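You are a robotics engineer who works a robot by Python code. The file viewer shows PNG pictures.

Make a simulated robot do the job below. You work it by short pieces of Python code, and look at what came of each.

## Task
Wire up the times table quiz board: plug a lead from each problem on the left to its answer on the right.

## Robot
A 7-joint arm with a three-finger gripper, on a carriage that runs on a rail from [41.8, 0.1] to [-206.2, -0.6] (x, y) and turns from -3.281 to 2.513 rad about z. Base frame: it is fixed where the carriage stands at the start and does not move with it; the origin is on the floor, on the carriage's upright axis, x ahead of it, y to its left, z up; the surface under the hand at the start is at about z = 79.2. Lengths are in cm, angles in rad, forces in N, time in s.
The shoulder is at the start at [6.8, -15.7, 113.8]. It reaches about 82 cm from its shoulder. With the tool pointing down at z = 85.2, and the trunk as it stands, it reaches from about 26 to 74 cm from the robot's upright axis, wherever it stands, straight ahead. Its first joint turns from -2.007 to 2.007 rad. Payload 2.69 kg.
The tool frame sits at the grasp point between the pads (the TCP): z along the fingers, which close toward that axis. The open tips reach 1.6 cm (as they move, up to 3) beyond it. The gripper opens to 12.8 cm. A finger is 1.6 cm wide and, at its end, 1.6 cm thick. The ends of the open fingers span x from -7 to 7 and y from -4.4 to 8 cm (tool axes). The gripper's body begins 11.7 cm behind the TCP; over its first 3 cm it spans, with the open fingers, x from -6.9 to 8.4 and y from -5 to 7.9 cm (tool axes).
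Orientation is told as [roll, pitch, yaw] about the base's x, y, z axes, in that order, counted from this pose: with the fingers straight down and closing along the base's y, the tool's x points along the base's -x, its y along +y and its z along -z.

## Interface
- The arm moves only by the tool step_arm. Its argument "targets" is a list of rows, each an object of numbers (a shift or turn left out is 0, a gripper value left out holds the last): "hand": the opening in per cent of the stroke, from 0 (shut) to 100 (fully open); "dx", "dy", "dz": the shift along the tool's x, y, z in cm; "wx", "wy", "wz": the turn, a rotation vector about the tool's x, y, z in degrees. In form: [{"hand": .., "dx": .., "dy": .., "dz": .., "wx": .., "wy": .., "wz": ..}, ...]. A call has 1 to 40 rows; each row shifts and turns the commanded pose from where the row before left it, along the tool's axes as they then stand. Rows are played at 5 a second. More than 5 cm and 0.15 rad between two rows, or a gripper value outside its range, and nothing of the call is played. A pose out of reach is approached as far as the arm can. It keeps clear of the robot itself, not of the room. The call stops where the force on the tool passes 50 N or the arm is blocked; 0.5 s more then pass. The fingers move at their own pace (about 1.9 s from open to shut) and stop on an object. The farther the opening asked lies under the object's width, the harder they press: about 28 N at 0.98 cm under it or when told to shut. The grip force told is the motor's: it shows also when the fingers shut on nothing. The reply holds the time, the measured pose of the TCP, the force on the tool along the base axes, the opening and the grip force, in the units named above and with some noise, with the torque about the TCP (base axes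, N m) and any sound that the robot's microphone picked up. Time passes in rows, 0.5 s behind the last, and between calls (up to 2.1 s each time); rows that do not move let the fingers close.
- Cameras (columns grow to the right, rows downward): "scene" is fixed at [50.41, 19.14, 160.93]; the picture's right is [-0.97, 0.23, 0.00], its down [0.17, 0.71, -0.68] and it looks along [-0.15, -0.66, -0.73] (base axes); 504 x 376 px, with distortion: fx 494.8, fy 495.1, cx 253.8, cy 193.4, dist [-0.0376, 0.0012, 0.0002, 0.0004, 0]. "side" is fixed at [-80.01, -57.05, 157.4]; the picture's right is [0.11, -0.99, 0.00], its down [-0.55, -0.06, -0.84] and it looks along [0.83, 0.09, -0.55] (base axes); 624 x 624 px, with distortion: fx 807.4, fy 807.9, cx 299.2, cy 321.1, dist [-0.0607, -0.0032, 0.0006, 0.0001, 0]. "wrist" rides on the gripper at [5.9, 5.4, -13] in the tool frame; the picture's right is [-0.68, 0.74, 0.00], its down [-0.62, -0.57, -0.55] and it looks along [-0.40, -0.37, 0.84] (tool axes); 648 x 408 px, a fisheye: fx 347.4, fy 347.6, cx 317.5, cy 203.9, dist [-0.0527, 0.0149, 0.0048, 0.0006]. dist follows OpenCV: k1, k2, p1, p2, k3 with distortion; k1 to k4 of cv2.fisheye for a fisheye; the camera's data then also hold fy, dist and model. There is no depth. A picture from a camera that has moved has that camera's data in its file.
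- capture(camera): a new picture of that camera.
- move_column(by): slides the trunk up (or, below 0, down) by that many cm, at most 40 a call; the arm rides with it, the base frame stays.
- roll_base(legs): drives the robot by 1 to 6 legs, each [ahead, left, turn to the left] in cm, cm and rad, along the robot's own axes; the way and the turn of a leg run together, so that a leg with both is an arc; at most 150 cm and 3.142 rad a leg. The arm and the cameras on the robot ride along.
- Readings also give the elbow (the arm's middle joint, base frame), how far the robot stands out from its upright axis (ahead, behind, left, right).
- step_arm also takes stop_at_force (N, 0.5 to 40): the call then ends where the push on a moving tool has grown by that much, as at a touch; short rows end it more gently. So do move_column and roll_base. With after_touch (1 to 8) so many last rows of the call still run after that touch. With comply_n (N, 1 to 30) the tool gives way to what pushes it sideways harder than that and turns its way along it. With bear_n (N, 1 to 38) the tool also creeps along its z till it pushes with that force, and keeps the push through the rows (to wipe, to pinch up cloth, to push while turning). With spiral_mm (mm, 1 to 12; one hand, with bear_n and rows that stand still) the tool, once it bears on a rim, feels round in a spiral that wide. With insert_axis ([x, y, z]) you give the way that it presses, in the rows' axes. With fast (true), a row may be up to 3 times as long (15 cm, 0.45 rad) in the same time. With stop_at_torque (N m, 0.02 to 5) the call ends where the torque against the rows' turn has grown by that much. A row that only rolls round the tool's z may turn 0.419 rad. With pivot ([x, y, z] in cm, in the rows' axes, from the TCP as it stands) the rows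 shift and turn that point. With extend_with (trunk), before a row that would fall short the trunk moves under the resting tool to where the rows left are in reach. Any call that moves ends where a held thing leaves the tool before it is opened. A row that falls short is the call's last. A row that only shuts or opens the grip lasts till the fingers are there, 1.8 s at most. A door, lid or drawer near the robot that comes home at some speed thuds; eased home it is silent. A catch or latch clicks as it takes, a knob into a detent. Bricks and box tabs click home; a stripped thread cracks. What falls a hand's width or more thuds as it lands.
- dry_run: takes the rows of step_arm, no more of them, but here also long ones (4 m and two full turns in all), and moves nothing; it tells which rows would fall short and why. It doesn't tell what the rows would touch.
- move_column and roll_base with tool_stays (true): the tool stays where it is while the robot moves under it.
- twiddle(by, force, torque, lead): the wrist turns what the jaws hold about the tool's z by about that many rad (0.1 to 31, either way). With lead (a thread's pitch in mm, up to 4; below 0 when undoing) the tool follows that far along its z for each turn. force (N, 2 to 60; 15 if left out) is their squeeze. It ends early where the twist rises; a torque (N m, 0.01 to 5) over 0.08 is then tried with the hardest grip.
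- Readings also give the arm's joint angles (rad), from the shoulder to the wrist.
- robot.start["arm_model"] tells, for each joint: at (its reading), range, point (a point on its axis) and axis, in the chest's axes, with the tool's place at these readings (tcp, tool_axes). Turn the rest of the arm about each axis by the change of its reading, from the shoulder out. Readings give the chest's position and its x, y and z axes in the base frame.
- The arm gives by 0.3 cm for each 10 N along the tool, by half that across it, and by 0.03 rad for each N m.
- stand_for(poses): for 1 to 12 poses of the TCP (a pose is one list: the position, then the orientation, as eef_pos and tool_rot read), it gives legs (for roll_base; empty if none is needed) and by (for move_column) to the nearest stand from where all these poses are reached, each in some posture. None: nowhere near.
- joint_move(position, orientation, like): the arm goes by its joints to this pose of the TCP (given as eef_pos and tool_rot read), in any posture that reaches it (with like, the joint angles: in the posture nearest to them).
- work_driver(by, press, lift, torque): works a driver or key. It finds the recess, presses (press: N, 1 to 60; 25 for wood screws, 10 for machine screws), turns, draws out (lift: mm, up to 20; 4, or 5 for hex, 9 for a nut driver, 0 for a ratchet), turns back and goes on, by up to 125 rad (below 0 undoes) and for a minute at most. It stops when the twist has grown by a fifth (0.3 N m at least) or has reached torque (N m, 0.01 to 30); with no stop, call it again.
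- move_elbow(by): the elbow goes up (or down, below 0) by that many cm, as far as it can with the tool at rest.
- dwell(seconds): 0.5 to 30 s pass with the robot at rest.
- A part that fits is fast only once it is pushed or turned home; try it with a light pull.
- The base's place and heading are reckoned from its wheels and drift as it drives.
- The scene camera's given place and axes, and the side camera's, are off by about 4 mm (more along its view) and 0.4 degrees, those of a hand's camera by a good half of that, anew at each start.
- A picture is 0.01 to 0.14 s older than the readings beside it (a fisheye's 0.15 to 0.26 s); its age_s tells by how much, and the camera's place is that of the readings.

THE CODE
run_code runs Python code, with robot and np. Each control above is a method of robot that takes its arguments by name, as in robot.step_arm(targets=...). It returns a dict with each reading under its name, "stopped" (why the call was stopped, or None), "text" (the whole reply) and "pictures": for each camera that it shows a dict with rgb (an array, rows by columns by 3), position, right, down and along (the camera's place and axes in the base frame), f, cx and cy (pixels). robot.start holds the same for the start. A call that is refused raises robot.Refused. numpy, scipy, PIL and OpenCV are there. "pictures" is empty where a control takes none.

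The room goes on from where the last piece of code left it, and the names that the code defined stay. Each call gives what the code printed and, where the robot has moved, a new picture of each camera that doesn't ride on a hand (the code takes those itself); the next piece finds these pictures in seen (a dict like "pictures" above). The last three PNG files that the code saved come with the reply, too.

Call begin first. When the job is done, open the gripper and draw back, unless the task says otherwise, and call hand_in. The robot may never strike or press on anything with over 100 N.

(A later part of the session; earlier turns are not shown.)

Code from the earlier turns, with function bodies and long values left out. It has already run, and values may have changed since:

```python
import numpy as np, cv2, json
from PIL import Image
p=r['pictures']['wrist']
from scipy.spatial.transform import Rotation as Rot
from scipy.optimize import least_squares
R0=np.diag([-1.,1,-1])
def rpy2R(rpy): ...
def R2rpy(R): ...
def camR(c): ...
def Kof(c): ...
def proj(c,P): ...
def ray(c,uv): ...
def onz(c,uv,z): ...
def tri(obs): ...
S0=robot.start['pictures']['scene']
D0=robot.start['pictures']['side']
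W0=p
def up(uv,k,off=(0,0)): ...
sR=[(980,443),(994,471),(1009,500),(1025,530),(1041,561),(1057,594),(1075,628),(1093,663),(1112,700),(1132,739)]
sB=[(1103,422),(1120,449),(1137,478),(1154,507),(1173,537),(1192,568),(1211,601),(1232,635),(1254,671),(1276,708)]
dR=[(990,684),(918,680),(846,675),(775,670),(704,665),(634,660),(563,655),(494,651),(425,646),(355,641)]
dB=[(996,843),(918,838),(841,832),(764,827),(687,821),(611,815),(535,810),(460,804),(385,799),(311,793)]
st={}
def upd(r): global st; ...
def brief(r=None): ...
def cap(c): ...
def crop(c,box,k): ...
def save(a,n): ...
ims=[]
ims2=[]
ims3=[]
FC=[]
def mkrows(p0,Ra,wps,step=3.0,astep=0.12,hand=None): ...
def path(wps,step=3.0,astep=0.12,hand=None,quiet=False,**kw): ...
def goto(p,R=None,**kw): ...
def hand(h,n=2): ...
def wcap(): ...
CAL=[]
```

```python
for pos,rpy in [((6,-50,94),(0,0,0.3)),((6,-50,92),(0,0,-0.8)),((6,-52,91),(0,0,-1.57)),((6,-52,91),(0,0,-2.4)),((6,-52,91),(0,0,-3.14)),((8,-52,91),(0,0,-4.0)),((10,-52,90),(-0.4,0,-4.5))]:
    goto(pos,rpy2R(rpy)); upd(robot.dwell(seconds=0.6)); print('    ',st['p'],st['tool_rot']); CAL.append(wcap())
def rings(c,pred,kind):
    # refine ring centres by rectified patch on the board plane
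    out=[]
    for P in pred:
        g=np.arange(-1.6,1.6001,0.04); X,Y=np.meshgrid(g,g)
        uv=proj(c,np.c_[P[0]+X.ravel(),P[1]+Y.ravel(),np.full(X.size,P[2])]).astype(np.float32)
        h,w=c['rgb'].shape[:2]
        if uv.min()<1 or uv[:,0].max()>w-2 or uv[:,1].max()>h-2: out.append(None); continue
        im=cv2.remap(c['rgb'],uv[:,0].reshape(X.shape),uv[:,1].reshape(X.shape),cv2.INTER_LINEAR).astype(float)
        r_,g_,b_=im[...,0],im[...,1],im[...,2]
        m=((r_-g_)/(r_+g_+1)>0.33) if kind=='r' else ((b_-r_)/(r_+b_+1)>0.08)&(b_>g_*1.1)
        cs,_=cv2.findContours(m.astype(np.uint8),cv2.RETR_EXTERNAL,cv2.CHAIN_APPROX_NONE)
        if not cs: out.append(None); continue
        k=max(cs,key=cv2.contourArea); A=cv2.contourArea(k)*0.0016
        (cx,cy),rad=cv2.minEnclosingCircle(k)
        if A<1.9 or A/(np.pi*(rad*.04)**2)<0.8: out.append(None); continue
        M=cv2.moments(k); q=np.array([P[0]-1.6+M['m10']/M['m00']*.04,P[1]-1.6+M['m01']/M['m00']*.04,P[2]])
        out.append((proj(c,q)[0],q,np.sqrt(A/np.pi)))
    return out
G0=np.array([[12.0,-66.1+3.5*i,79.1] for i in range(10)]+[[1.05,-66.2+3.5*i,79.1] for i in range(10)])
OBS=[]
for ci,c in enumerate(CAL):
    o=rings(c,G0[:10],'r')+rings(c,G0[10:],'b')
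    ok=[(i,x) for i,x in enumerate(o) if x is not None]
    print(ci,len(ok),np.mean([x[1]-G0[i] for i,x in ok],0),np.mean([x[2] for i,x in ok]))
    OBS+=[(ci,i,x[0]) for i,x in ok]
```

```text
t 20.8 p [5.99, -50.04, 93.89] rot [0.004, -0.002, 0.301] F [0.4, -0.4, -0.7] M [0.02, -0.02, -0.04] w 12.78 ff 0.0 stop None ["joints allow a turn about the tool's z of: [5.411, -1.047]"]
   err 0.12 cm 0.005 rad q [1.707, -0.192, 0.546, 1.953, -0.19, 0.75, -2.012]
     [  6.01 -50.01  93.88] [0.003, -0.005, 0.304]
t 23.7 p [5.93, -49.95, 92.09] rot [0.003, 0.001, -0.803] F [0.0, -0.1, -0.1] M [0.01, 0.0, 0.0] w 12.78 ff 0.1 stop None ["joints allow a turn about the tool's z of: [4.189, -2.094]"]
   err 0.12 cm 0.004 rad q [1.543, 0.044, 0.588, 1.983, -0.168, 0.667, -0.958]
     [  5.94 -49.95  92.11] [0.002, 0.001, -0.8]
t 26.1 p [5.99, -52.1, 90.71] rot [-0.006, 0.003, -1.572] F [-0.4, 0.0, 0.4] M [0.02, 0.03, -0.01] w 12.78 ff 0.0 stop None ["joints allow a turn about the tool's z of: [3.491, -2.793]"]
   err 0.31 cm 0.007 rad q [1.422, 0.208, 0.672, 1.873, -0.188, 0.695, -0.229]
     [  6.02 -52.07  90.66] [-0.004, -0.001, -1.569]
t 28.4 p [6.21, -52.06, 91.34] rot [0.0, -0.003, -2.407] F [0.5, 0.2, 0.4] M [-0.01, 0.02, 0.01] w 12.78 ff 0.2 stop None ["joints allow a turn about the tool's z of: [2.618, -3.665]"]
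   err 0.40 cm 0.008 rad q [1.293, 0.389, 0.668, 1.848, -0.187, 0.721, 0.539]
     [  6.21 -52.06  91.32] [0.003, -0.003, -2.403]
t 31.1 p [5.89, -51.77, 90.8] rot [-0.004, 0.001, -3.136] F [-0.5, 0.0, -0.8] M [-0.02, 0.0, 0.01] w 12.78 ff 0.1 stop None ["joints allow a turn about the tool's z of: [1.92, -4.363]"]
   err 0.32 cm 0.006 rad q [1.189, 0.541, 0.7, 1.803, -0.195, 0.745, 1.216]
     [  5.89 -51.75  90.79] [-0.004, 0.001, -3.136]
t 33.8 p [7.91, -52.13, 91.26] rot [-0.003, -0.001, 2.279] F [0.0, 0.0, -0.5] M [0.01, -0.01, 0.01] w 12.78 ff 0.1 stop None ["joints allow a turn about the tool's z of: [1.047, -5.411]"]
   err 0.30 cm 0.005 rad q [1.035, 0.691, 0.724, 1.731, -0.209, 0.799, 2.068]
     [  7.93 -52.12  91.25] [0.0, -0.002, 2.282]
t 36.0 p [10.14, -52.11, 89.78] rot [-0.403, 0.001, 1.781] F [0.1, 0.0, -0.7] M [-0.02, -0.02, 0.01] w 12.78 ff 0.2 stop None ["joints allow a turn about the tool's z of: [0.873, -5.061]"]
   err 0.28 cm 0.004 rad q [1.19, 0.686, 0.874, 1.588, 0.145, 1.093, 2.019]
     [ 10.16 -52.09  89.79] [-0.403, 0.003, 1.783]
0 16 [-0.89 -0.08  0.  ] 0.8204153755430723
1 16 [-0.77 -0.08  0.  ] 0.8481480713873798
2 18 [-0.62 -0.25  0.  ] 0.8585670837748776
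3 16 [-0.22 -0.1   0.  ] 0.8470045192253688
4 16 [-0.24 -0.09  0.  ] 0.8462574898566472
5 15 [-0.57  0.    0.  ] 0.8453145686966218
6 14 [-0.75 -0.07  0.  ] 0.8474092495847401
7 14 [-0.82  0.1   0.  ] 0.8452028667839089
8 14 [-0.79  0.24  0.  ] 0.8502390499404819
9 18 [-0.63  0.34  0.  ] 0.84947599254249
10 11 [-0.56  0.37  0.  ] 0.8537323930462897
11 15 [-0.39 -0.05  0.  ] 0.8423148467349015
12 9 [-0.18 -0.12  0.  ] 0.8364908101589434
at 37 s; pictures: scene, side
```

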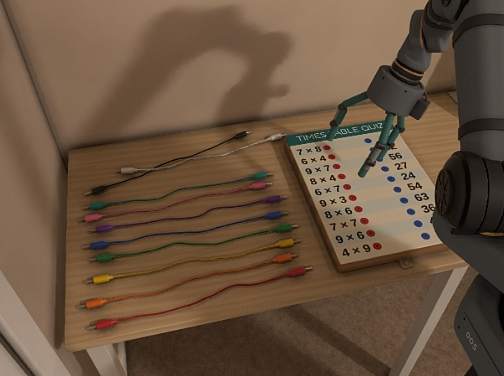

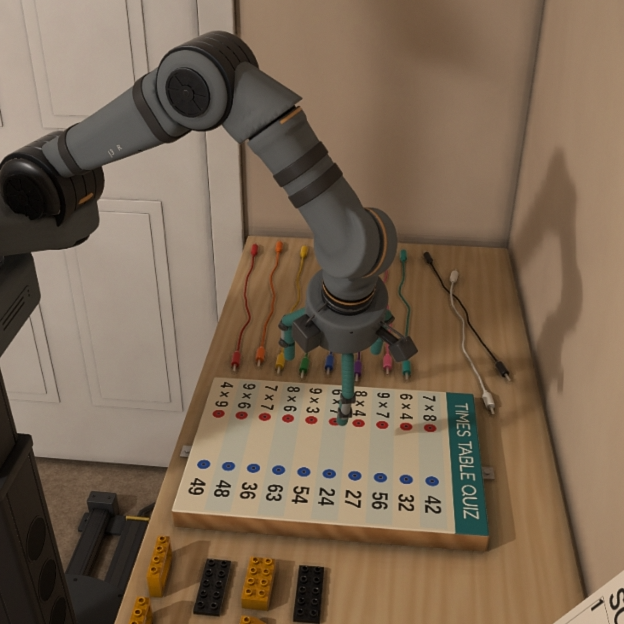

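```python
# nominal mount
Ts=[];Ps=[]
for c in CAL:
    Ts.append(Rot.from_matrix(camR(c)@c['tR'])); Ps.append(c['tR'].T@(c['position']-c['tp']))
Ps=np.array(Ps); print(Ps.mean(0),Ps.std(0))
Mn=Rot.concatenate(Ts).mean().as_matrix(); Pn=Ps.mean(0); print(Mn)
def fixcam(c,x):
    d=dict(c); Rc=camR(c); d['position']=c['position']+Rc.T@x[:3]; M=Rot.from_rotvec(x[3:6]).as_matrix()@Rc
    d['right'],d['down'],d['along']=M; return d
def grid(y):
    L=np.array([[y[6]/2,(i-4.5)*y[7],0] for i in range(10)]+[[-y[6]/2,(i-4.5)*y[7],0] for i in range(10)])
    return y[:3]+L@Rot.from_rotvec(y[3:6]).as_matrix().T
def res(x):
    G=grid(x[6:14]); out=[]
    cs=[fixcam(c,x[:6]) for c in CAL]
    for ci,i,uv in OBS: out+=list(proj(cs[ci],G[i])[0]-uv)
    return np.array(out)
s=least_squares(res,np.r_[np.zeros(6),6,-50.4,79.1,0,0,0,11,3.5],loss='soft_l1')
np.set_printoptions(precision=3)
print(s.x, np.sqrt(np.mean(s.fun**2)))
e=s.fun.reshape(-1,2)
for ci in range(len(CAL)):
    k=[j for j,o in enumerate(OBS) if o[0]==ci]; print(ci,e[k].mean(0),e[k].std(0))
XC=s.x[:6]; G=grid(s.x[6:14]); print(G)
```

```text
[  5.9    5.44 -13.1 ] [0.1  0.08 0.09]
[[-0.68  0.74  0.  ]
 [-0.62 -0.56 -0.55]
 [-0.4  -0.37  0.84]]
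[  0.242   0.155  -0.632   0.004   0.002  -0.01    5.916 -50.324  79.46   -0.     -0.     -0.004  11.091   3.527] 0.8532051880922867
0 [0.5   0.606] [0.088 0.138]
1 [ 0.359 -0.076] [0.14  0.085]
2 [0.373 0.401] [0.507 0.369]
3 [ 0.877 -2.203] [0.245 0.213]
4 [ 0.709 -2.107] [0.218 0.215]
5 [-0.423  0.113] [0.323 0.241]
6 [-0.756  1.077] [0.253 0.135]
7 [-0.498  0.184] [0.251 0.321]
8 [-0.489  0.076] [0.128 0.145]
9 [-0.096  0.   ] [0.311 0.164]
10 [-0.001 -1.444] [0.312 0.147]
11 [-0.514  0.581] [0.118 0.268]
12 [-0.395  0.4  ] [0.238 0.283]
[[ 11.393 -66.219  79.468]
 [ 11.408 -62.692  79.467]
 [ 11.424 -59.165  79.466]
 [ 11.439 -55.638  79.464]
 [ 11.454 -52.111  79.463]
 [ 11.469 -48.584  79.462]
 [ 11.484 -45.057  79.46 ]
 [ 11.499 -41.53   79.459]
 [ 11.515 -38.003  79.457]
 [ 11.53  -34.476  79.456]
 [  0.303 -66.172  79.464]
 [  0.318 -62.645  79.463]
 [  0.333 -59.118  79.461]
 [  0.348 -55.59   79.46 ]
 [  0.363 -52.063  79.459]
 [  0.379 -48.536  79.457]
 [  0.394 -45.009  79.456]
 [  0.409 -41.482  79.454]
 [  0.424 -37.955  79.453]
 [  0.439 -34.428  79.452]]
at 37 s; pictures: none, as the robot has not moved
```

```python
for c,P,T in zip(CAL,Ps,Ts): print(P, Rot.from_matrix(T.as_matrix()@Mn.T).as_rotvec(), c['age_s'])
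def fromtool(c):
    d=dict(c); d['position']=c['tp']+c['tR']@np.array([5.9,5.44,-13.02]); M=Mn@c['tR'].T; d['right'],d['down'],d['along']=M; return d
CAL0=CAL
CAL=[fromtool(c) for c in CAL0]
s2=least_squares(res,np.r_[np.zeros(6),6,-50.4,79.1,0,0,0,11,3.5],loss='soft_l1')
print(s2.x, np.sqrt(np.mean(s2.fun**2)))
CAL=CAL0
for i in range(4):
    r=robot.capture(camera='wrist'); print(list(r.keys()), r['pictures']['wrist']['position'],r['pictures']['wrist']['along'])
    upd(robot.dwell(seconds=0.5)); print(st['p'],st['tool_rot'],st['joint angles'],st['chest position'],st['robot x, y, heading'])
```

```text
[  5.991   5.347 -13.043] [-0.003  0.001  0.   ] 0.155
[  5.986   5.411 -13.079] [-0.002  0.001  0.001] 0.163
[  6.044   5.517 -13.204] [ 0.    -0.     0.002] 0.174
[  5.95    5.379 -13.113] [0.002 0.    0.   ] 0.155
[  5.95    5.379 -13.113] [0.002 0.    0.   ] 0.172
[  5.901   5.544 -12.954] [ 0.001 -0.002  0.001] 0.165
[  6.023   5.419 -13.204] [-0.002 -0.    -0.001] 0.181
[  5.77    5.38  -13.104] [-0.001 -0.001 -0.001] 0.161
[  5.787   5.418 -13.188] [0.001 0.001 0.002] 0.172
[  5.726   5.383 -13.001] [ 0.002  0.001 -0.001] 0.183
[  5.762   5.599 -13.257] [ 0.001 -0.001 -0.003] 0.162
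[  5.925   5.563 -13.012] [-0.001 -0.     0.   ] 0.175
[  5.915   5.419 -13.032] [-0.    -0.001 -0.001] 0.185
[  0.282   0.277  -0.241  -0.002   0.003  -0.01    6.021 -50.243  79.492   0.      0.002  -0.005  10.898   3.47 ] 0.553970884035585
['stopped', 'text', 'taken', 'pictures'] [  1.53 -59.97  99.67] [ 0.57   0.534 -0.625]
[ 10.16 -52.1   89.79] [-0.403, 0.003, 1.783] [1.19, 0.686, 0.874, 1.588, 0.145, 1.091, 2.018] [0.04, 0.01, 115.74] [-0.22, 0.18, 0.001]
['stopped', 'text', 'taken', 'pictures'] [  1.53 -59.98  99.67] [ 0.569  0.534 -0.625]
[ 10.16 -52.09  89.79] [-0.403, 0.003, 1.783] [1.19, 0.686, 0.874, 1.588, 0.145, 1.091, 2.018] [0.04, 0.01, 115.74] [-0.22, 0.18, 0.001]
['stopped', 'text', 'taken', 'pictures'] [  1.53 -59.98  99.67] [ 0.569  0.534 -0.625]
[ 10.16 -52.09  89.79] [-0.403, 0.003, 1.783] [1.19, 0.686, 0.874, 1.588, 0.145, 1.091, 2.018] [0.04, 0.01, 115.74] [-0.22, 0.18, 0.001]
['stopped', 'text', 'taken', 'pictures'] [  1.53 -59.98  99.67] [ 0.569  0.534 -0.625]
[ 10.16 -52.09  89.79] [-0.403, 0.003, 1.783] [1.19, 0.686, 0.874, 1.588, 0.145, 1.091, 2.018] [0.04, 0.01, 115.74] [-0.22, 0.18, 0.001]
at 39 s; pictures: scene, side
```

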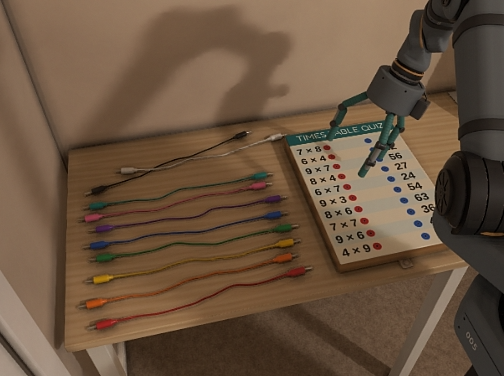

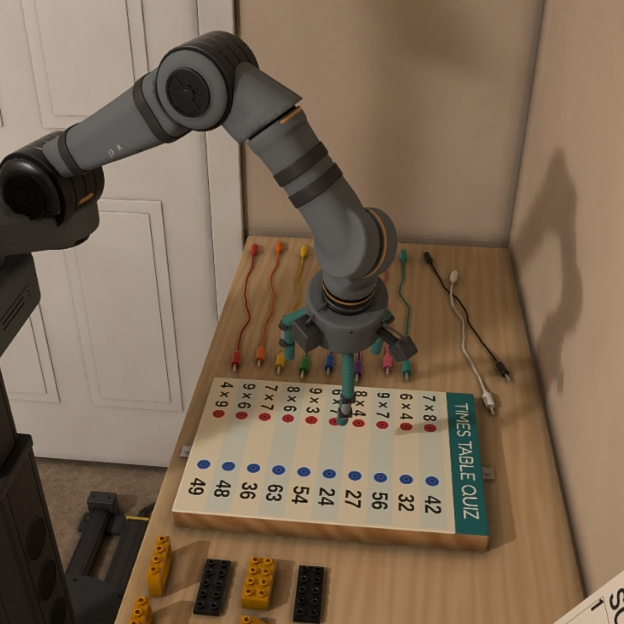

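```python
def blend(c,k,k2):
    a=fromtool(c); d=dict(a); d['position']=a['position']+k*(c['position']-a['position'])
    rv=Rot.from_matrix(camR(c)@camR(a).T).as_rotvec(); M=Rot.from_rotvec(k2*rv).as_matrix()@camR(a); d['right'],d['down'],d['along']=M; return d
def res2(x,fix=False):
    y=x[6:14].copy()
    if fix: y[6]=11;y[7]=3.5; y[3]=y[4]=0
    G=grid(y); out=[]
    cs=[fixcam(blend(c,x[14],x[15]),x[:6]) for c in CAL]
    for ci,i,uv in OBS: out+=list(proj(cs[ci],G[i])[0]-uv)
    return np.array(out)
for fix in (False,True):
    s3=least_squares(res2,np.r_[np.zeros(6),6,-50.4,79.1,0,0,0,11,3.5,0,0],args=(fix,),loss='soft_l1')
    print(s3.x, np.sqrt(np.mean(s3.fun**2)))
# arm model
AM=robot.start['arm_model']; Q0=np.array(AM['at']); QR=np.array(AM['range']); AP=np.array(AM['point']); AA=np.array(AM['axis']); AA=AA/np.linalg.norm(AA,axis=1)[:,None]
def fk(q,chest=None,full=False):
    chest=np.array(st['chest position']) if chest is None else np.array(chest)
    R=np.eye(3);t=np.zeros(3);pts=[];axs=[]
    for i in range(7):
        pts.append(R@AP[i]+t+chest); axs.append(R@AA[i])
        Ri=Rot.from_rotvec(AA[i]*(q[i]-Q0[i])).as_matrix()
        t=t+R@(AP[i]-Ri@AP[i]); R=R@Ri
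    p=R@np.array(AM['tcp'])+t+chest; Rt=R@np.array(AM['tool_axes']).T
    return (p,Rt,np.array(pts),np.array(axs)) if full else (p,Rt)
p_,R_=fk(st['joint angles']); print(p_,st['p'],R2rpy(R_))
```

```text
[  0.259   0.316  -0.341  -0.002   0.002  -0.011   5.993 -50.287  79.564  -0.      0.002  -0.005  10.93    3.479   0.449  -0.283] 0.5032682700295036
[  0.241   0.283  -0.419  -0.001   0.001  -0.009   5.985 -50.29   79.466  -4.033  -2.811  -0.003  11.      3.5     0.484  -0.156] 0.5155259762581444
[ 10.086 -52.095  89.79 ] [ 10.16 -52.09  89.79] [-0.402  0.004  1.784]
at 39 s; pictures: none, as the robot has not moved
```

```python
XC=np.array([0.25,0.29,-0.36,-0.0015,0.0017,-0.0098])
def wcap():
    c=cap('wrist'); c['tp']=st['p'].copy(); c['tR']=st['R'].copy()
    d=fixcam(blend(c,0.45,0),XC); d['raw']=c; return d
G=grid(np.array([5.99,-50.29,79.45,0,0,-0.004,11,3.5]))
def Rpick(az,beta):
    # pin points along azimuth az (horizontal); tool z dips beta below the horizontal; single finger on top
    d=np.array([np.cos(az),np.sin(az),0]); up_=np.array([0,0,1.])
    z=d*np.cos(beta)-up_*np.sin(beta); y=d*np.sin(beta)+up_*np.cos(beta)
    return np.c_[np.cross(y,z),y,z]
def Rins(az,beta):
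    # pin down; the hand leans by beta toward azimuth az
    h=np.array([np.cos(az),np.sin(az),0]); dn=np.array([0,0,-1.])
    z=dn*np.cos(beta)-h*np.sin(beta); y=h*np.cos(beta)+dn*np.sin(beta)
    return np.c_[np.cross(y,z),y,z]
rad=np.radians
def pose6(p,R): return [float(v) for v in list(p)+list(R2rpy(R))]
b=rad(30)
for name,ps in [('pick red',[pose6((31,-34,78.5),Rpick(np.pi,b))]),('pick teal',[pose6((31,-62,78.5),Rpick(np.pi,b))]),('pick black',[pose6((31,-77,78.5),Rpick(rad(205),b))]),
   ('ins L1',[pose6((11,-66,84),Rins(np.pi,b))]),('ins R1',[pose6((0,-66,84),Rins(np.pi,b))]),('ins R10',[pose6((0,-34,84),Rins(np.pi,b))]),('far',[pose6((46,-66,78.5),Rpick(0,b))]),
   ('both',[pose6((31,-62,78.5),Rpick(np.pi,b)),pose6((11,-59,84),Rins(rad(120),b))])]:
    r=robot.stand_for(poses=ps); print(name,r['text'])
print(onz(S0,up([(208,450),(197,1050),(1290,283),(1400,800)],3),76.3))
```

```text
pick red legs: [[7.21, 0.02, 0.0]]
by: -10.0
pick teal legs: [[41.54, 0.13, 0.0], [0.0, 0.0, -0.262]]
by: -20.0
pick black legs: [[41.54, 0.13, 0.0], [0.0, 0.0, -0.262]]
by: -20.0
ins L1 legs: [[0.0, 0.0, -0.524]]
by: 0.0
ins R1 legs: [[-15.0, -0.05, 0.0], [0.0, 0.0, -0.524]]
by: 0.0
ins R10 legs: []
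by: 0.0
far legs: [[7.21, 0.02, 0.0], [0.0, 0.0, -0.262]]
by: -20.0
both legs: [[29.71, 0.09, 0.0], [0.0, 0.0, -0.262]]
by: -10.0
[[ 75.258 -83.067  76.3  ]
 [ 74.787 -27.464  76.3  ]
 [-25.798 -84.188  76.3  ]
 [ -5.521 -27.505  76.3  ]]
at 39 s; pictures: scene, side
```

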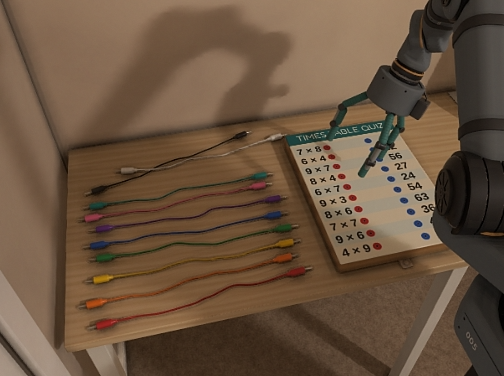

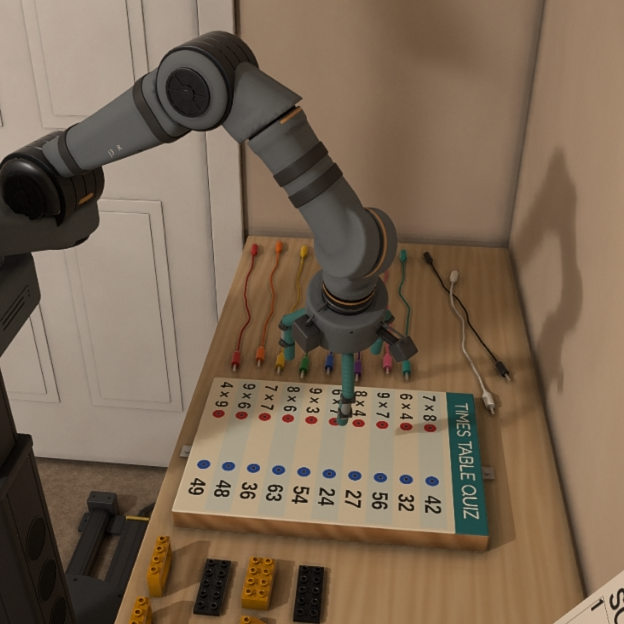

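```python
def Rz(a): return Rot.from_rotvec([0,0,a]).as_matrix()
def fkb(q,base,full=False):
    # base=(x,heading,chest z)
    o=fk(q,chest=(0,0,0),full=True); Z=Rz(base[1]); t=np.array([base[0],0,base[2]])
    return (Z@o[0]+t,Z@o[1],o[2]@Z.T+t,o[3]@Z.T)
def ik(p,R,base,q0,qpref=None,it=150):
    q=np.array(q0,float); qpref=q.copy() if qpref is None else qpref
    for k in range(it):
        pp,RR,pts,axs=fkb(q,base)
        e=np.r_[(p-pp)/30,Rot.from_matrix(R@RR.T).as_rotvec()]
        J=np.vstack([np.cross(axs,pp-pts).T/30,axs.T])
        Ji=J.T@np.linalg.inv(J@J.T+1e-3*np.eye(6))
        dq=Ji@e
        if k<it-30: dq+=(np.eye(7)-Ji@J)@(0.1*(qpref-q)*np.array([1,1,0,0,0,0,0]))
        dq*=min(1,0.3/(np.abs(dq).max()+1e-9)); q=np.clip(q+dq,QR[:,0],QR[:,1])
    pp,RR,pts,axs=fkb(q,base)
    return q,np.linalg.norm(p-pp),np.linalg.norm(Rot.from_matrix(R@RR.T).as_rotvec()),pts
np.set_printoptions(precision=2)
QRs=QR.copy(); QR[6]=[-9,9]
for base in [(30,-1.0,106),(20,-1.57,106)]:
    print(base); q=np.array([0.3,0,0.6,1.9,0,0.7,2.6])
    for name,p_,R_ in [('down',(30,-45,85),Rins(np.pi,0)),('pick red',(31,-34,78.5),Rpick(np.pi,b)),('pick teal',(31,-62,78.5),Rpick(np.pi,b)),('pick black',(31,-77,78.5),Rpick(rad(205),b)),('down',(20,-55,85),Rins(np.pi,0)),('insL10',(11,-34,84),Rins(np.pi,b)),('insL5',(11,-52,84),Rins(np.pi,b)),('insL1',(11,-66,84),Rins(np.pi,b)),('insL1y',(11,-66,84),Rins(rad(110),b)),('d',(20,-55,85),Rins(np.pi/2,0)),('d',(20,-55,85),Rins(0,0)),('far',(46,-66,78.5),Rpick(0,b)),('far',(46,-34,78.5),Rpick(0,b))]:
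        q,e,ea,pts=ik(np.array(p_,float),R_,base,q,np.array([base[1]+1.57,0,0,0,0,0,0])); print('  ',name,q,'%.2f %.3f'%(e,ea),'elbow',pts[3],'sh',pts[2])
QR=QRs
```

```text
(30, -1.0, 106)
   down [ 0.63  0.04  0.28  2.42 -0.13  0.51  2.92] 0.00 0.000 elbow [ 31.24 -32.01 132.62] sh [ 32.32 -20.72 106.  ]
   pick red [ 0.08 -0.28  1.13  2.44 -1.31  0.92  4.9 ] 0.00 0.000 elbow [ 59.72 -38.6  115.17] sh [ 40.6  -18.92 106.  ]
   pick teal [ 0.33 -0.18  1.34  1.16 -1.44  1.65  3.62] 0.00 0.000 elbow [ 48.51 -46.65 109.06] sh [ 36.93 -20.31 106.  ]
   pick black [ 0.37 -0.15  1.5   0.75 -1.6   1.4   3.32] 0.00 0.000 elbow [ 46.1  -47.63 104.44] sh [ 36.31 -20.45 106.  ]
   down [ 0.74  0.12  0.56  1.87 -0.21  0.82  2.63] 0.00 0.000 elbow [ 25.19 -37.98 128.45] sh [ 30.52 -20.51 106.  ]
   insL10 [1.18 0.42 0.58 2.13 0.04 1.07 1.55] 0.00 0.000 elbow [  8.04 -27.46 128.01] sh [ 24.2  -17.89 106.  ]
   insL5 [ 0.99  0.32  0.89  1.41 -0.02  1.46  1.77] 0.00 0.000 elbow [ 10.23 -37.51 121.3 ] sh [ 26.79 -19.37 106.  ]
   insL1 [ 1.16 -0.07  1.43  0.22 -0.29  2.15  1.9 ] 2.27 0.020 elbow [ 10.07 -43.16 106.64] sh [ 24.47 -18.07 106.  ]
   insL1y [ 1.95 -2.36  1.75  0.03 -0.92  2.1   2.7 ] 50.57 2.119 elbow [ 40.61 -23.51  97.31] sh [ 17.81  -7.96 106.  ]
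   d [ 1.95 -2.36  1.6   0.03 -1.2   2.43  3.56] 34.03 1.238 elbow [ 41.45 -24.08 101.65] sh [ 17.81  -7.96 106.  ]
   d [ 1.95 -2.36  1.6   0.03 -1.2   2.43  5.13] 34.03 1.238 elbow [ 41.45 -24.08 101.65] sh [ 17.81  -7.96 106.  ]
   far [ 1.4  -0.83  1.82  0.03  0.54  1.72  5.51] 0.00 0.000 elbow [ 21.7  -42.64  95.59] sh [ 21.65 -15.64 106.  ]
   far [ 1.95 -2.36  1.89  0.03 -0.7   2.86  4.62] 21.44 1.693 elbow [ 39.47 -22.74  93.76] sh [ 17.81  -7.96 106.  ]
(20, -1.57, 106)
   down [-0.18 -0.11  0.29  2.41 -0.13  0.51  3.31] 0.00 0.000 elbow [ 26.19 -32.43 132.56] sh [ 22.86 -21.44 106.  ]
   pick red [-0.62 -0.42  1.1   2.06 -0.87  1.21  4.39] 0.00 0.000 elbow [ 52.64 -32.48 115.87] sh [ 29.14 -18.77 106.  ]
   pick teal [-0.4  -0.21  1.7   0.29 -1.66  2.3   2.99] 0.00 0.000 elbow [ 42.21 -43.4   98.78] sh [ 26.12 -20.46 106.  ]
   pick black [-0.39 -0.14  1.61  0.48 -1.57  1.65  3.14] 2.47 0.019 elbow [ 40.39 -45.19 101.45] sh [ 25.93 -20.54 106.  ]
   down [ 0.    0.    0.49  2.02 -0.19  0.74  2.95] 0.00 0.000 elbow [ 20.   -38.35 129.67] sh [ 20.  -21.7 106. ]
   insL10 [0.43 0.44 0.41 2.57 0.38 0.74 1.53] 1.19 0.025 elbow [  2.09 -29.74 130.88] sh [ 13.44 -20.26 106.  ]
   insL5 [0.31 0.22 0.68 1.91 0.28 1.08 1.89] 0.00 0.000 elbow [  4.72 -38.83 126.2 ] sh [ 15.19 -20.95 106.  ]
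   insL1 [0.23 0.18 1.06 1.03 0.04 1.56 2.08] 0.00 0.000 elbow [  5.72 -45.88 116.88] sh [ 16.39 -21.28 106.  ]
   insL1y [0.2  0.13 0.62 2.05 1.32 0.37 2.6 ] 0.00 0.000 elbow [ 10.65 -39.84 127.39] sh [ 16.95 -21.4  106.  ]
   d [ 0.    0.    0.49  2.01 -0.19  0.74  4.52] 0.00 0.000 elbow [ 20.   -38.35 129.67] sh [ 20.  -21.7 106. ]
   d [ 0.    0.    0.49  2.02 -0.19  0.74  6.09] 0.00 0.000 elbow [ 20.   -38.35 129.67] sh [ 20.  -21.7 106. ]
   far [-0.02 -0.01  1.31  1.26  0.92  1.32  4.99] 0.00 0.000 elbow [ 21.24 -50.33 110.09] sh [ 20.3 -21.7 106. ]
   far [-0.02 -0.09  1.3   2.57  1.58  1.59  3.31] 5.91 0.174 elbow [ 23.59 -50.14 110.19] sh [ 20.33 -21.7  106.  ]
at 39 s; pictures: none, as the robot has not moved
```

```python
Z120=Rz(rad(120))
def Tp(az,beta): return Rpick(az,beta)@Z120
def Ti(az,beta): return Rins(az,beta)@Z120
hand(25,4)
path([(np.array([12,-50,98.]),rpy2R((0,0,-4.3))),(np.array([14,-48,98.]),rpy2R((0,0,-2.4))),(np.array([18,-48,98.]),rpy2R((0,0,-0.52)))])
r=upd(robot.roll_base(legs=[[25,0,0]],tool_stays=True)); brief(); print(st['robot x, y, heading'],st['joint angles'])
r=upd(robot.roll_base(legs=[[0,0,-1.2]],tool_stays=True)); brief(); print(st['robot x, y, heading'],st['joint angles'],st['stands out'])
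```

```text
t 48.1 p [17.78, -48.1, 97.98] rot [-0.005, 0.0, -0.517] F [-0.2, 0.8, 0.9] M [0.0, 0.0, -0.01] w 3.15 ff 0.1 stop None ["joints allow a turn about the tool's z of: [4.363, -2.094]"]
   err 0.24 cm 0.006 rad q [1.33, -0.007, 0.428, 1.953, -0.237, 0.881, -1.033]
t 53.6 p [17.54, -48.07, 97.95] rot [-0.004, -0.001, -0.516] F [-0.1, 0.2, 0.0] M [0.04, -0.02, 0.01] w 3.15 ff 0.0 stop None []
[24.66, 0.17, 0.006] [1.792, 0.065, 0.438, 1.937, -0.236, 0.887, -1.567]
t 63.6 p [18.07, -48.02, 98.05] rot [0.0, -0.001, -0.508] F [-0.4, -0.9, -0.3] M [-0.01, 0.0, -0.01] w 3.15 ff 0.0 stop None []
[24.53, 0.21, -1.187] [0.857, -0.419, 0.293, 2.19, -0.199, 0.766, -1.312] [49.2, 105.3, 40.2, 237.9]
at 64 s; pictures: scene, side
```

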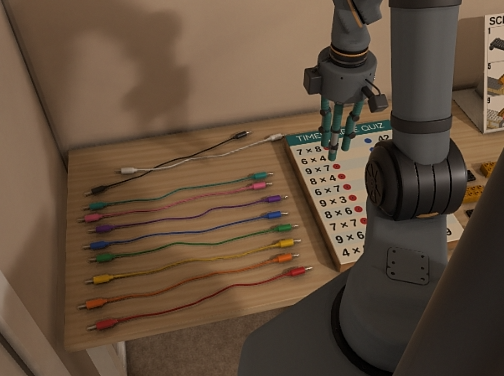

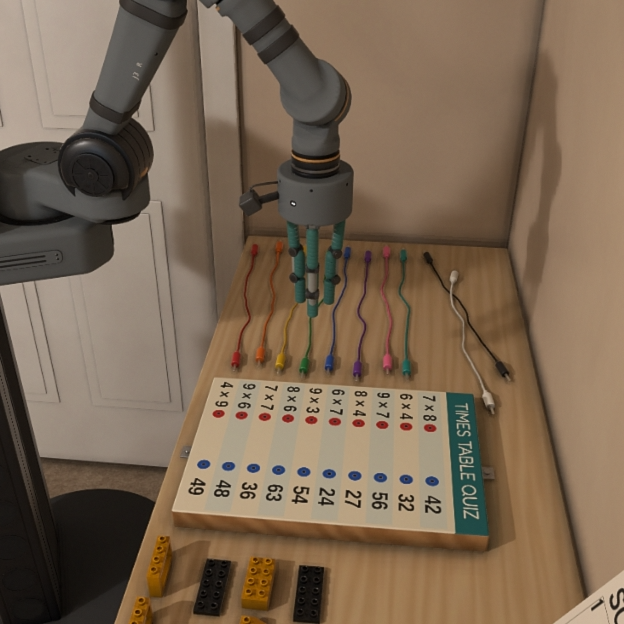

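```python
r=upd(robot.move_column(by=-8,tool_stays=True)); brief(); print(st['chest position'])
V=[]
goto((20,-50,90),Ti(np.pi,0)); V.append(wcap())
goto((29,-47,84),Ti(np.pi,0),hand=60); V.append(wcap())
goto((33,-47,83),Tp(np.pi,rad(60))); V.append(wcap())
goto((35,-47,82),Tp(np.pi,rad(40))); V.append(wcap())
save(np.vstack([np.hstack([V[i]['rgb'],V[i+1]['rgb']]) for i in (0,2)]),'w.png')
def ortho(c,x0,x1,y0,y1,z,res=0.03):
    # top view: image right = -x, image down = +y (as one reads the board)
    xs=np.arange(x1,x0,-res); ys=np.arange(y0,y1,res); X,Y=np.meshgrid(xs,ys)
    uv=proj(c,np.c_[X.ravel(),Y.ravel(),np.full(X.size,z)]).astype(np.float32)
    im=cv2.remap(c['rgb'],uv[:,0].reshape(X.shape),uv[:,1].reshape(X.shape),cv2.INTER_CUBIC)
    return im
def ticks(im,x0,x1,y0,y1,res,stp=1,lab=2):
    im=im.copy()
    for x in np.arange(np.ceil(x0),x1,stp):
        u=int(round((x1-x)/res)); cv2.line(im,(u,0),(u,8),(255,255,255),1)
        if x%lab==0: cv2.putText(im,'%d'%x,(u-10,22),0,0.45,(255,255,255),1)
    for y in np.arange(np.ceil(y0),y1,stp):
        v=int(round((y-y0)/res)); cv2.line(im,(0,v),(8,v),(255,255,255),1)
        if y%lab==0: cv2.putText(im,'%d'%y,(10,v+5),0,0.45,(255,255,255),1)
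    return im
def orth(c,box,z,res=0.03,**k): return ticks(ortho(c,*box,z,res),*box,res,**k)
save(np.hstack([orth(c,(25,36,-56,-38),76.95,0.025) for c in V[1:]]),'o.png')
```

```text
t 65.3 p [17.9, -48.03, 98.06] rot [-0.002, -0.001, -0.508] F [0.3, -0.1, -0.3] M [0.02, 0.05, 0.01] w 3.15 ff 0.0 stop None []
[24.44, 0.07, 108.02]
t 66.4 p [20.23, -50.05, 89.87] rot [0.008, 0.004, -0.524] F [0.8, 0.2, 0.0] M [0.0, -0.02, -0.01] w 3.15 ff 0.1 stop None ["joints allow a turn about the tool's z of: [4.712, -1.745]"]
   err 0.27 cm 0.009 rad q [0.794, -0.403, 0.347, 2.119, -0.209, 0.796, -1.257]
t 67.7 p [28.84, -46.96, 84.17] rot [-0.003, -0.002, -0.525] F [-0.2, 1.2, 0.3] M [-0.01, 0.0, 0.03] w 7.73 ff 0.0 stop None ["joints allow a turn about the tool's z of: [4.363, -2.094]"]
   err 0.24 cm 0.004 rad q [0.637, -0.482, 0.428, 2.344, -0.11, 0.424, -0.92]
t 69.2 p [33.05, -46.98, 82.91] rot [-0.281, 0.45, -0.585] F [0.4, -0.1, 0.3] M [0.03, -0.03, -0.01] w 7.73 ff 0.0 stop None ["joints allow a turn about the tool's z of: [3.142, -2.793]"]
   err 0.10 cm 0.004 rad q [0.271, -0.508, 0.686, 2.122, -0.864, 0.89, -0.105]
t 70.2 p [35.04, -47.04, 81.84] rot [-0.545, 0.72, -0.744] F [-0.2, 0.4, 0.0] M [-0.02, 0.0, 0.01] w 7.73 ff 0.1 stop None ["joints allow a turn about the tool's z of: [4.363, -2.793]"]
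   err 0.17 cm 0.011 rad q [0.089, -0.464, 0.99, 1.829, -1.037, 1.314, -0.094]
at 70 s; pictures: scene, side, w.png, o.png
```

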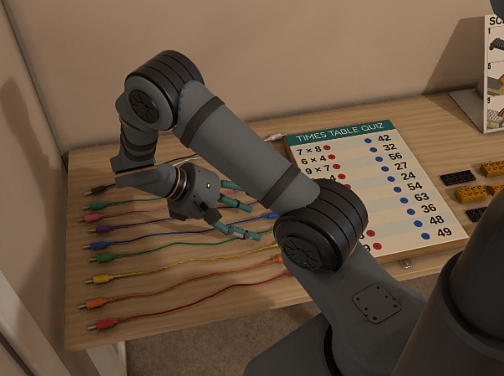

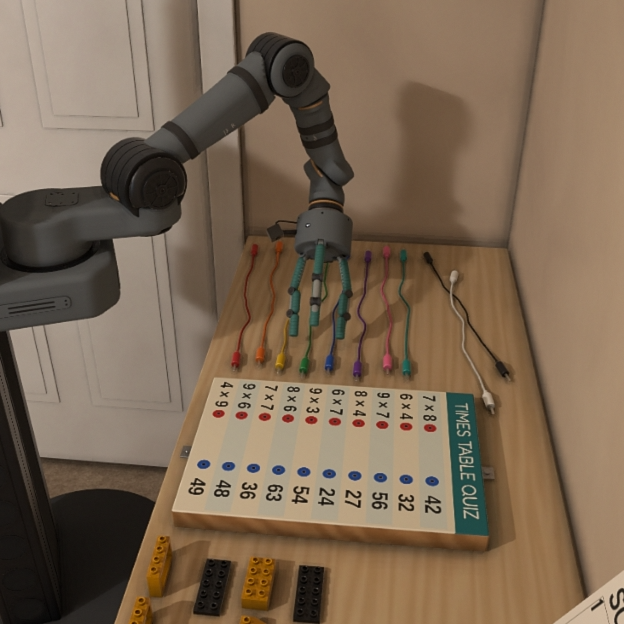

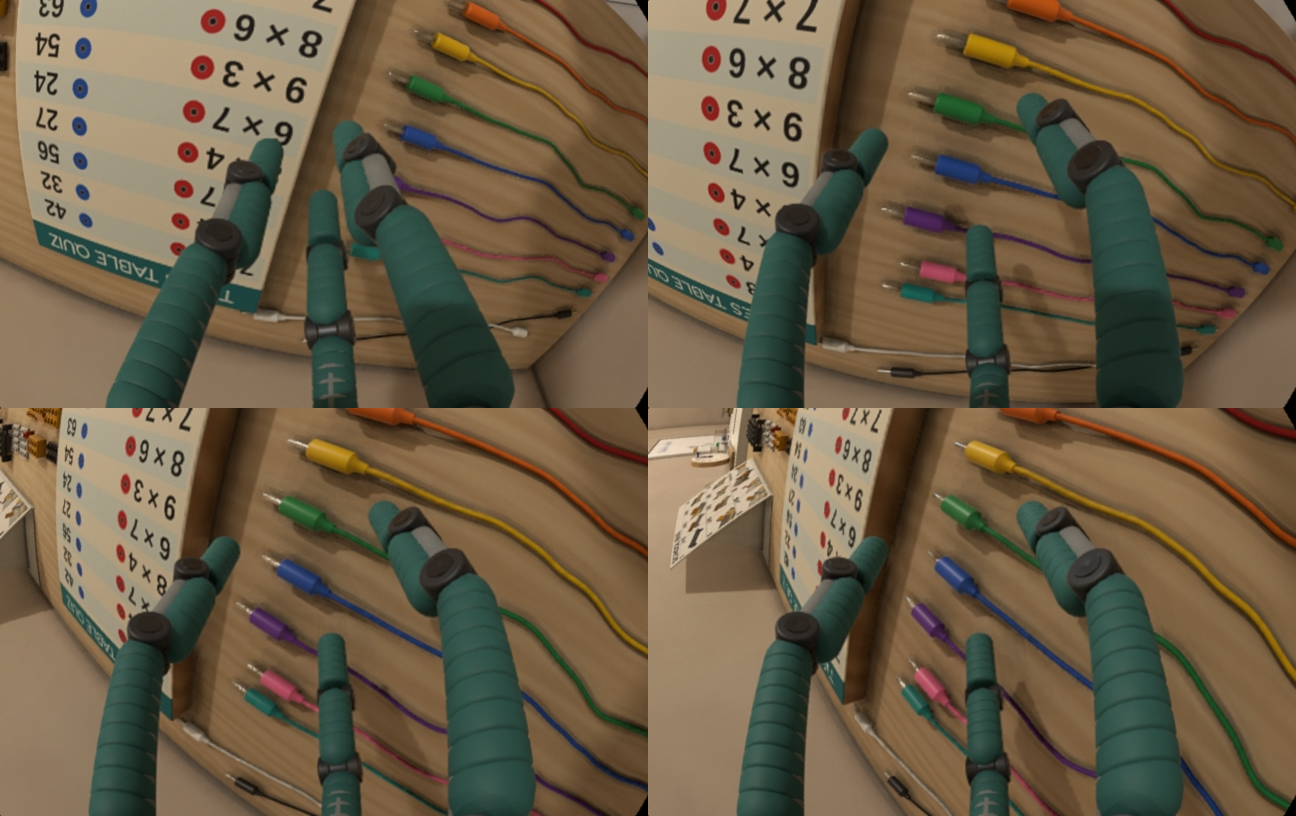

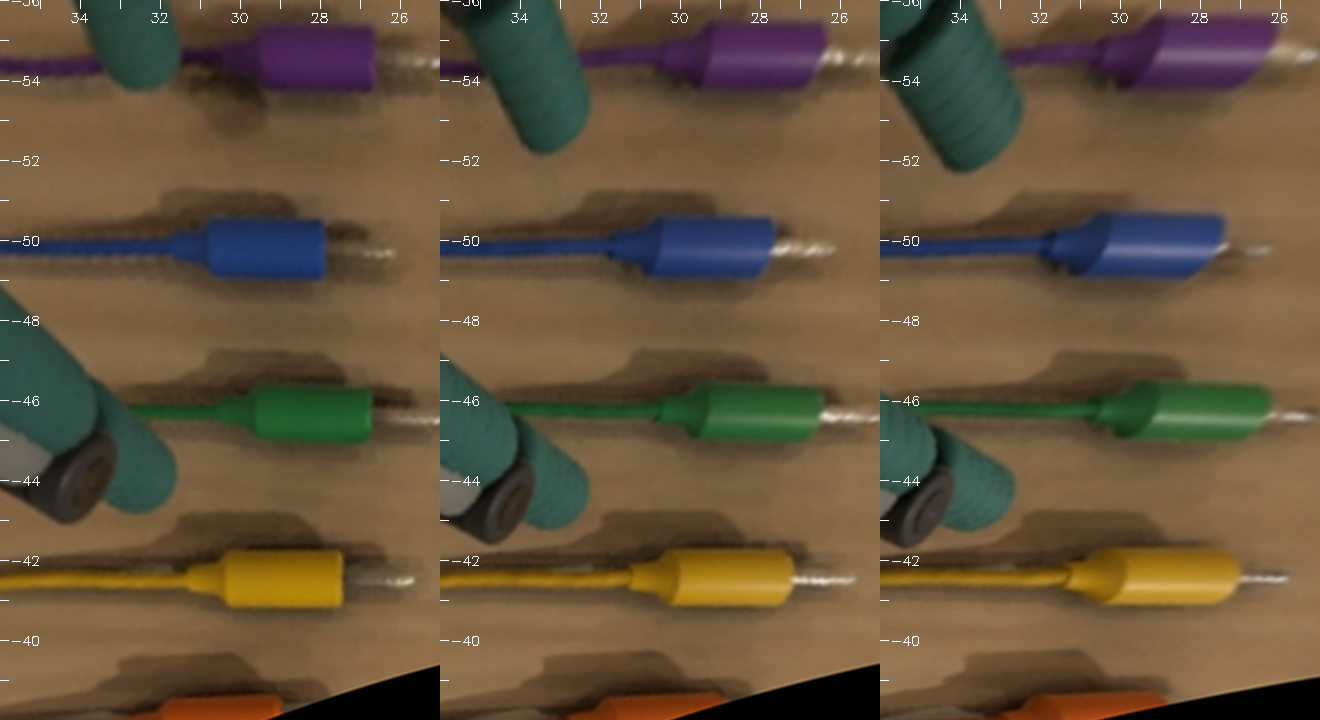

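```python
def toolcam():
    d={k:W0[k] for k in ('f','fy','cx','cy','dist','model')}; d['position']=np.array([5.9,5.44,-13.05]); d['right'],d['down'],d['along']=Mn
    return fixcam(d,XC)
TC=toolcam()
def circ(C,n,r,k=40):
    n=np.array(n,float);n/=np.linalg.norm(n); a=np.cross(n,[1,0.3,0.2]);a/=np.linalg.norm(a);b_=np.cross(n,a); t=np.linspace(0,2*np.pi,k)
    return np.array(C)+r*(np.outer(np.cos(t),a)+np.outer(np.sin(t),b_))
def drawP(im,c,P,box,k,col):
    uv=(proj(c,P)+0.5-np.array(box[:2]))*k-0.5
    cv2.polylines(im,[np.round(uv*8).astype(np.int32)],False,col,1,cv2.LINE_AA,3)
ims=[];FW=[]
for h in (25,14.5,4):
    hand(h,4); c=wcap(); FW.append((st['gripper_width'],c)); w=st['gripper_width']; r_=w/2+0.8; box=(240,100,400,260); im=crop(c,box,3.4)
    for a in (90,210,330):
        C=np.array([r_*np.cos(rad(a)),r_*np.sin(rad(a)),2.15])
        drawP(im,TC,circ(C,C-TC['position'],0.8),box,3.4,(255,255,0))
    ims.append(im); print(w)
save(np.hstack(ims),'w.png')
```

```text
3.15
1.89
0.51
at 75 s; pictures: scene, side, w.png
```

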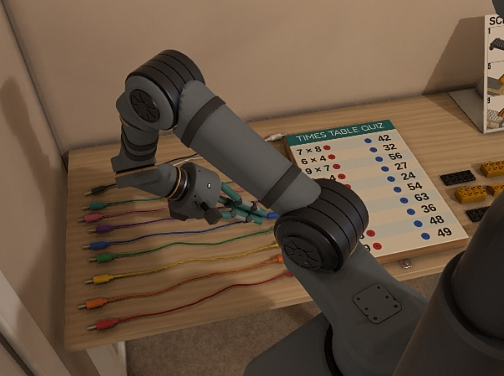

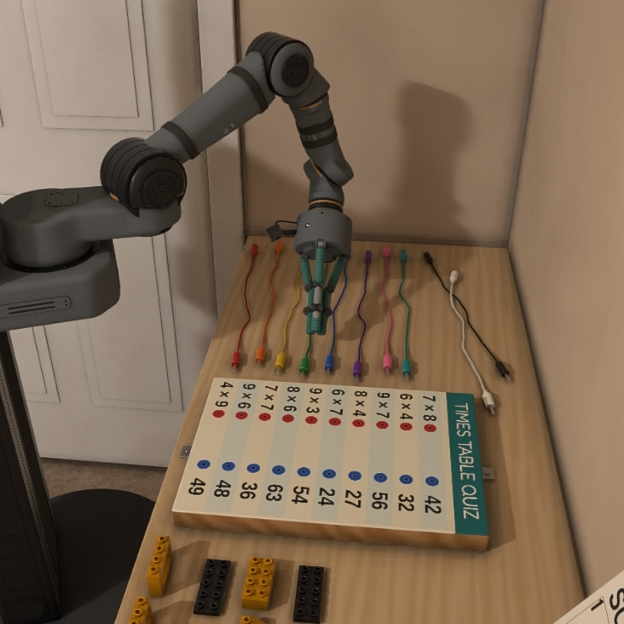

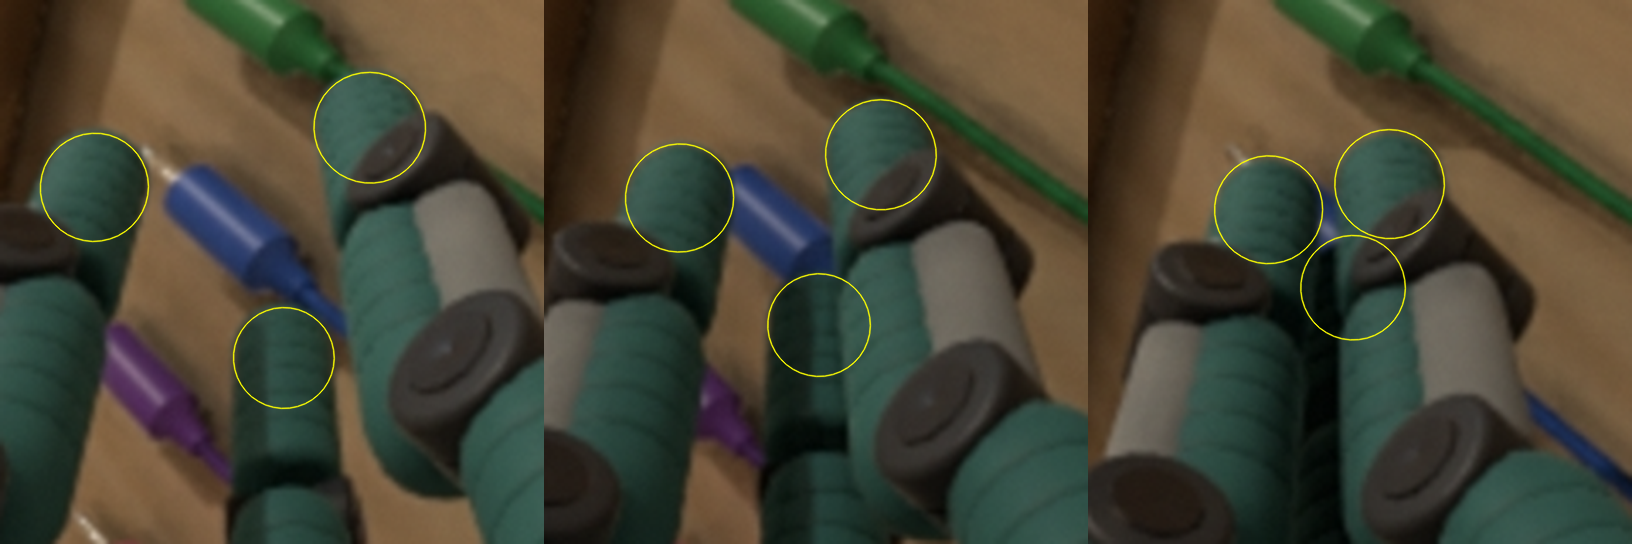

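```python
from scipy.optimize import minimize
ZB=79.42; ZT=76.35
PIN=np.array([0,-0.866,2.15])   # pinch point in the V frame
def Vof(R): return R@Z120.T
def pinchpt(): return st['p']+Vof(st['R'])@PIN
def tcp_for(P,R,off=PIN): return np.array(P,float)-Vof(R)@off
PROF=[[(0,0.66),(0.05,0.7),(2.95,0.7),(3.25,0.4)],[(3.2,0.39),(3.95,0.3)]]
PINP=[(-1.8,0.12),(-1.65,0.2),(0,0.2)]
def hull(c,F,d,prof):
    P=np.vstack([circ(F-d*s,d,r,24) for s,r in prof]); uv=proj(c,P).astype(np.float32)
    return cv2.convexHull(uv).reshape(-1,2)
def sil(c,F,d,box,k=4,profs=PROF):
    m=np.zeros(((box[3]-box[1])*k,(box[2]-box[0])*k),np.uint8)
    for pr in profs:
        h=(hull(c,F,d,pr)+0.5-np.array(box[:2]))*k-0.5
        cv2.fillConvexPoly(m,np.round(h*16).astype(np.int32),255,cv2.LINE_AA,4)
    return cv2.resize(m,(box[2]-box[0],box[3]-box[1]),interpolation=cv2.INTER_AREA)/255.
def drawplug(im,c,F,d,box,k,col=(255,255,255)):
    for pr in PROF+[PINP]:
        h=(hull(c,F,d,pr)+0.5-np.array(box[:2]))*k-0.5
        cv2.polylines(im,[np.round(h*8).astype(np.int32)],True,col,1,cv2.LINE_AA,3)
def fingermask(w,which=(90,210,330),grow=0.08):
    m=np.zeros((408,648),np.uint8); r_=w/2+0.8
    for a in which:
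        e=np.array([np.cos(rad(a)),np.sin(rad(a)),0]); z=np.array([0,0,1.])
        segs=[[(e*r_+z*2.2,0.8),(e*r_+z*-0.3,0.82)],[(e*(r_+0.7)+z*-0.3,1.1),(e*(r_+0.7)+z*-4.2,1.15)],[(e*r_+z*-0.3,0.82),(e*r_+z*-4,0.9)],[(e*(r_+0.7)+z*-4.2,1.1),(e*3.8+z*-10.5,1.1)]]
        for sg in segs:
            P=np.vstack([circ(C,C-TC['position'],rr+grow,24) for C,rr in sg]); cv2.fillConvexPoly(m,np.round(cv2.convexHull(proj(TC,P).astype(np.float32))).astype(np.int32),1)
    return m>0
def feat(rgb):
    f=np.log(rgb.astype(float)+8); L=f.mean(-1)
    return np.dstack([f[...,0]-f[...,1],f[...,2]-f[...,1],0.25*L])
def fitflat(c,F,az,z=None,w=None,show=True,srch=0.6,k=5):
    # plug lying flat: F = front face centre, az = pin azimuth
    z=F[2] if z is None else z; F=np.array([F[0],F[1],z]); d=np.array([np.cos(az),np.sin(az),0])
    uv=proj(c,[F+d*2,F-d*4.3]); H,W=c['rgb'].shape[:2]; mg=30 if c['model']=='fisheye' else 12
    box=(int(max(0,uv[:,0].min()-mg)),int(max(0,uv[:,1].min()-mg)),int(min(W,uv[:,0].max()+mg)),int(min(H,uv[:,1].max()+mg)))
    f=feat(c['rgb'])[box[1]:box[3],box[0]:box[2]]
    ok=~fingermask(st['gripper_width'] if w is None else w)[box[1]:box[3],box[0]:box[2]] if c['model']=='fisheye' else np.ones(f.shape[:2],bool)
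    def un(x): 
        dd=np.array([np.cos(x[2]),np.sin(x[2]),0]); return np.array([x[0],x[1],z])+dd*1.5,dd
    def cost(x,kk=3):
        m=sil(c,*un(x),box,kk); ring=cv2.dilate(m,np.ones((9,9)))-m; a=m*ok; b_=ring*ok
        if a.sum()<20 or b_.sum()<20: return 0
        ma=(f*a[...,None]).sum((0,1))/a.sum(); mb=(f*b_[...,None]).sum((0,1))/b_.sum()
        return -np.linalg.norm(ma-mb)*(a.sum()/m.sum())**0.15
    C=F-d*1.5; n=np.array([-d[1],d[0]]); best=None
    for u in np.arange(-srch,srch+.01,0.3):
        for v in np.arange(-srch,srch+.01,0.3):
            x=np.r_[C[:2]+d[:2]*u+n*v,az]; s_=cost(x,1)
            if best is None or s_<best[0]: best=(s_,x)
    x=best[1]
    for it in range(2):
        s_=minimize(cost,x,method='Nelder-Mead',options=dict(initial_simplex=np.vstack([x,x+np.diag([.15,.15,.12])]),xatol=0.005,fatol=1e-4)); x=s_.x
    F,d=un(x); im=crop(c,box,k); drawplug(im,c,F,d,box,k)
    return F,x[2],-s_.fun,im
def hs(ims):
    H=max(i.shape[0] for i in ims); return np.hstack([np.pad(i,((0,H-i.shape[0]),(0,4),(0,0))) for i in ims])
ims=[]
for c in V[1:]:
    F,az,sc,im=fitflat(c,(27.85,-49.8,77.05),np.pi,w=7.73,k=4); print(F,np.degrees(az),sc); ims.append(im)
hand(28,3)
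R=Tp(np.pi,rad(32)); goto(tcp_for((31.2,-49.8,79.6),R),R); c=wcap()
F,az,sc,im=fitflat(c,(27.85,-49.8,77.05),np.pi,k=4); print(F,np.degrees(az),sc); ims.append(im)
save(hs(ims),'o.png')
```

```text
[ 27.83 -49.68  77.05] 178.04632572586584 0.8794240727070266
[ 27.95 -49.71  77.05] 178.43746381176362 0.7753812899607433
[ 28.1  -49.76  77.05] 179.31450098803472 0.7145735976389087
t 76.5 p [32.52, -49.89, 81.46] rot [-0.667, 0.828, -0.821] F [0.6, 0.0, 0.3] M [0.01, 0.01, -0.04] w 3.52 ff 0.0 stop None ["joints allow a turn about the tool's z of: [4.538, -2.793]"]
   err 0.10 cm 0.006 rad q [0.079, -0.393, 1.126, 1.677, -1.178, 1.478, -0.182]
[ 28.32 -49.73  77.05] 174.4534220336393 0.43832155130194117
at 77 s; pictures: scene, side
```

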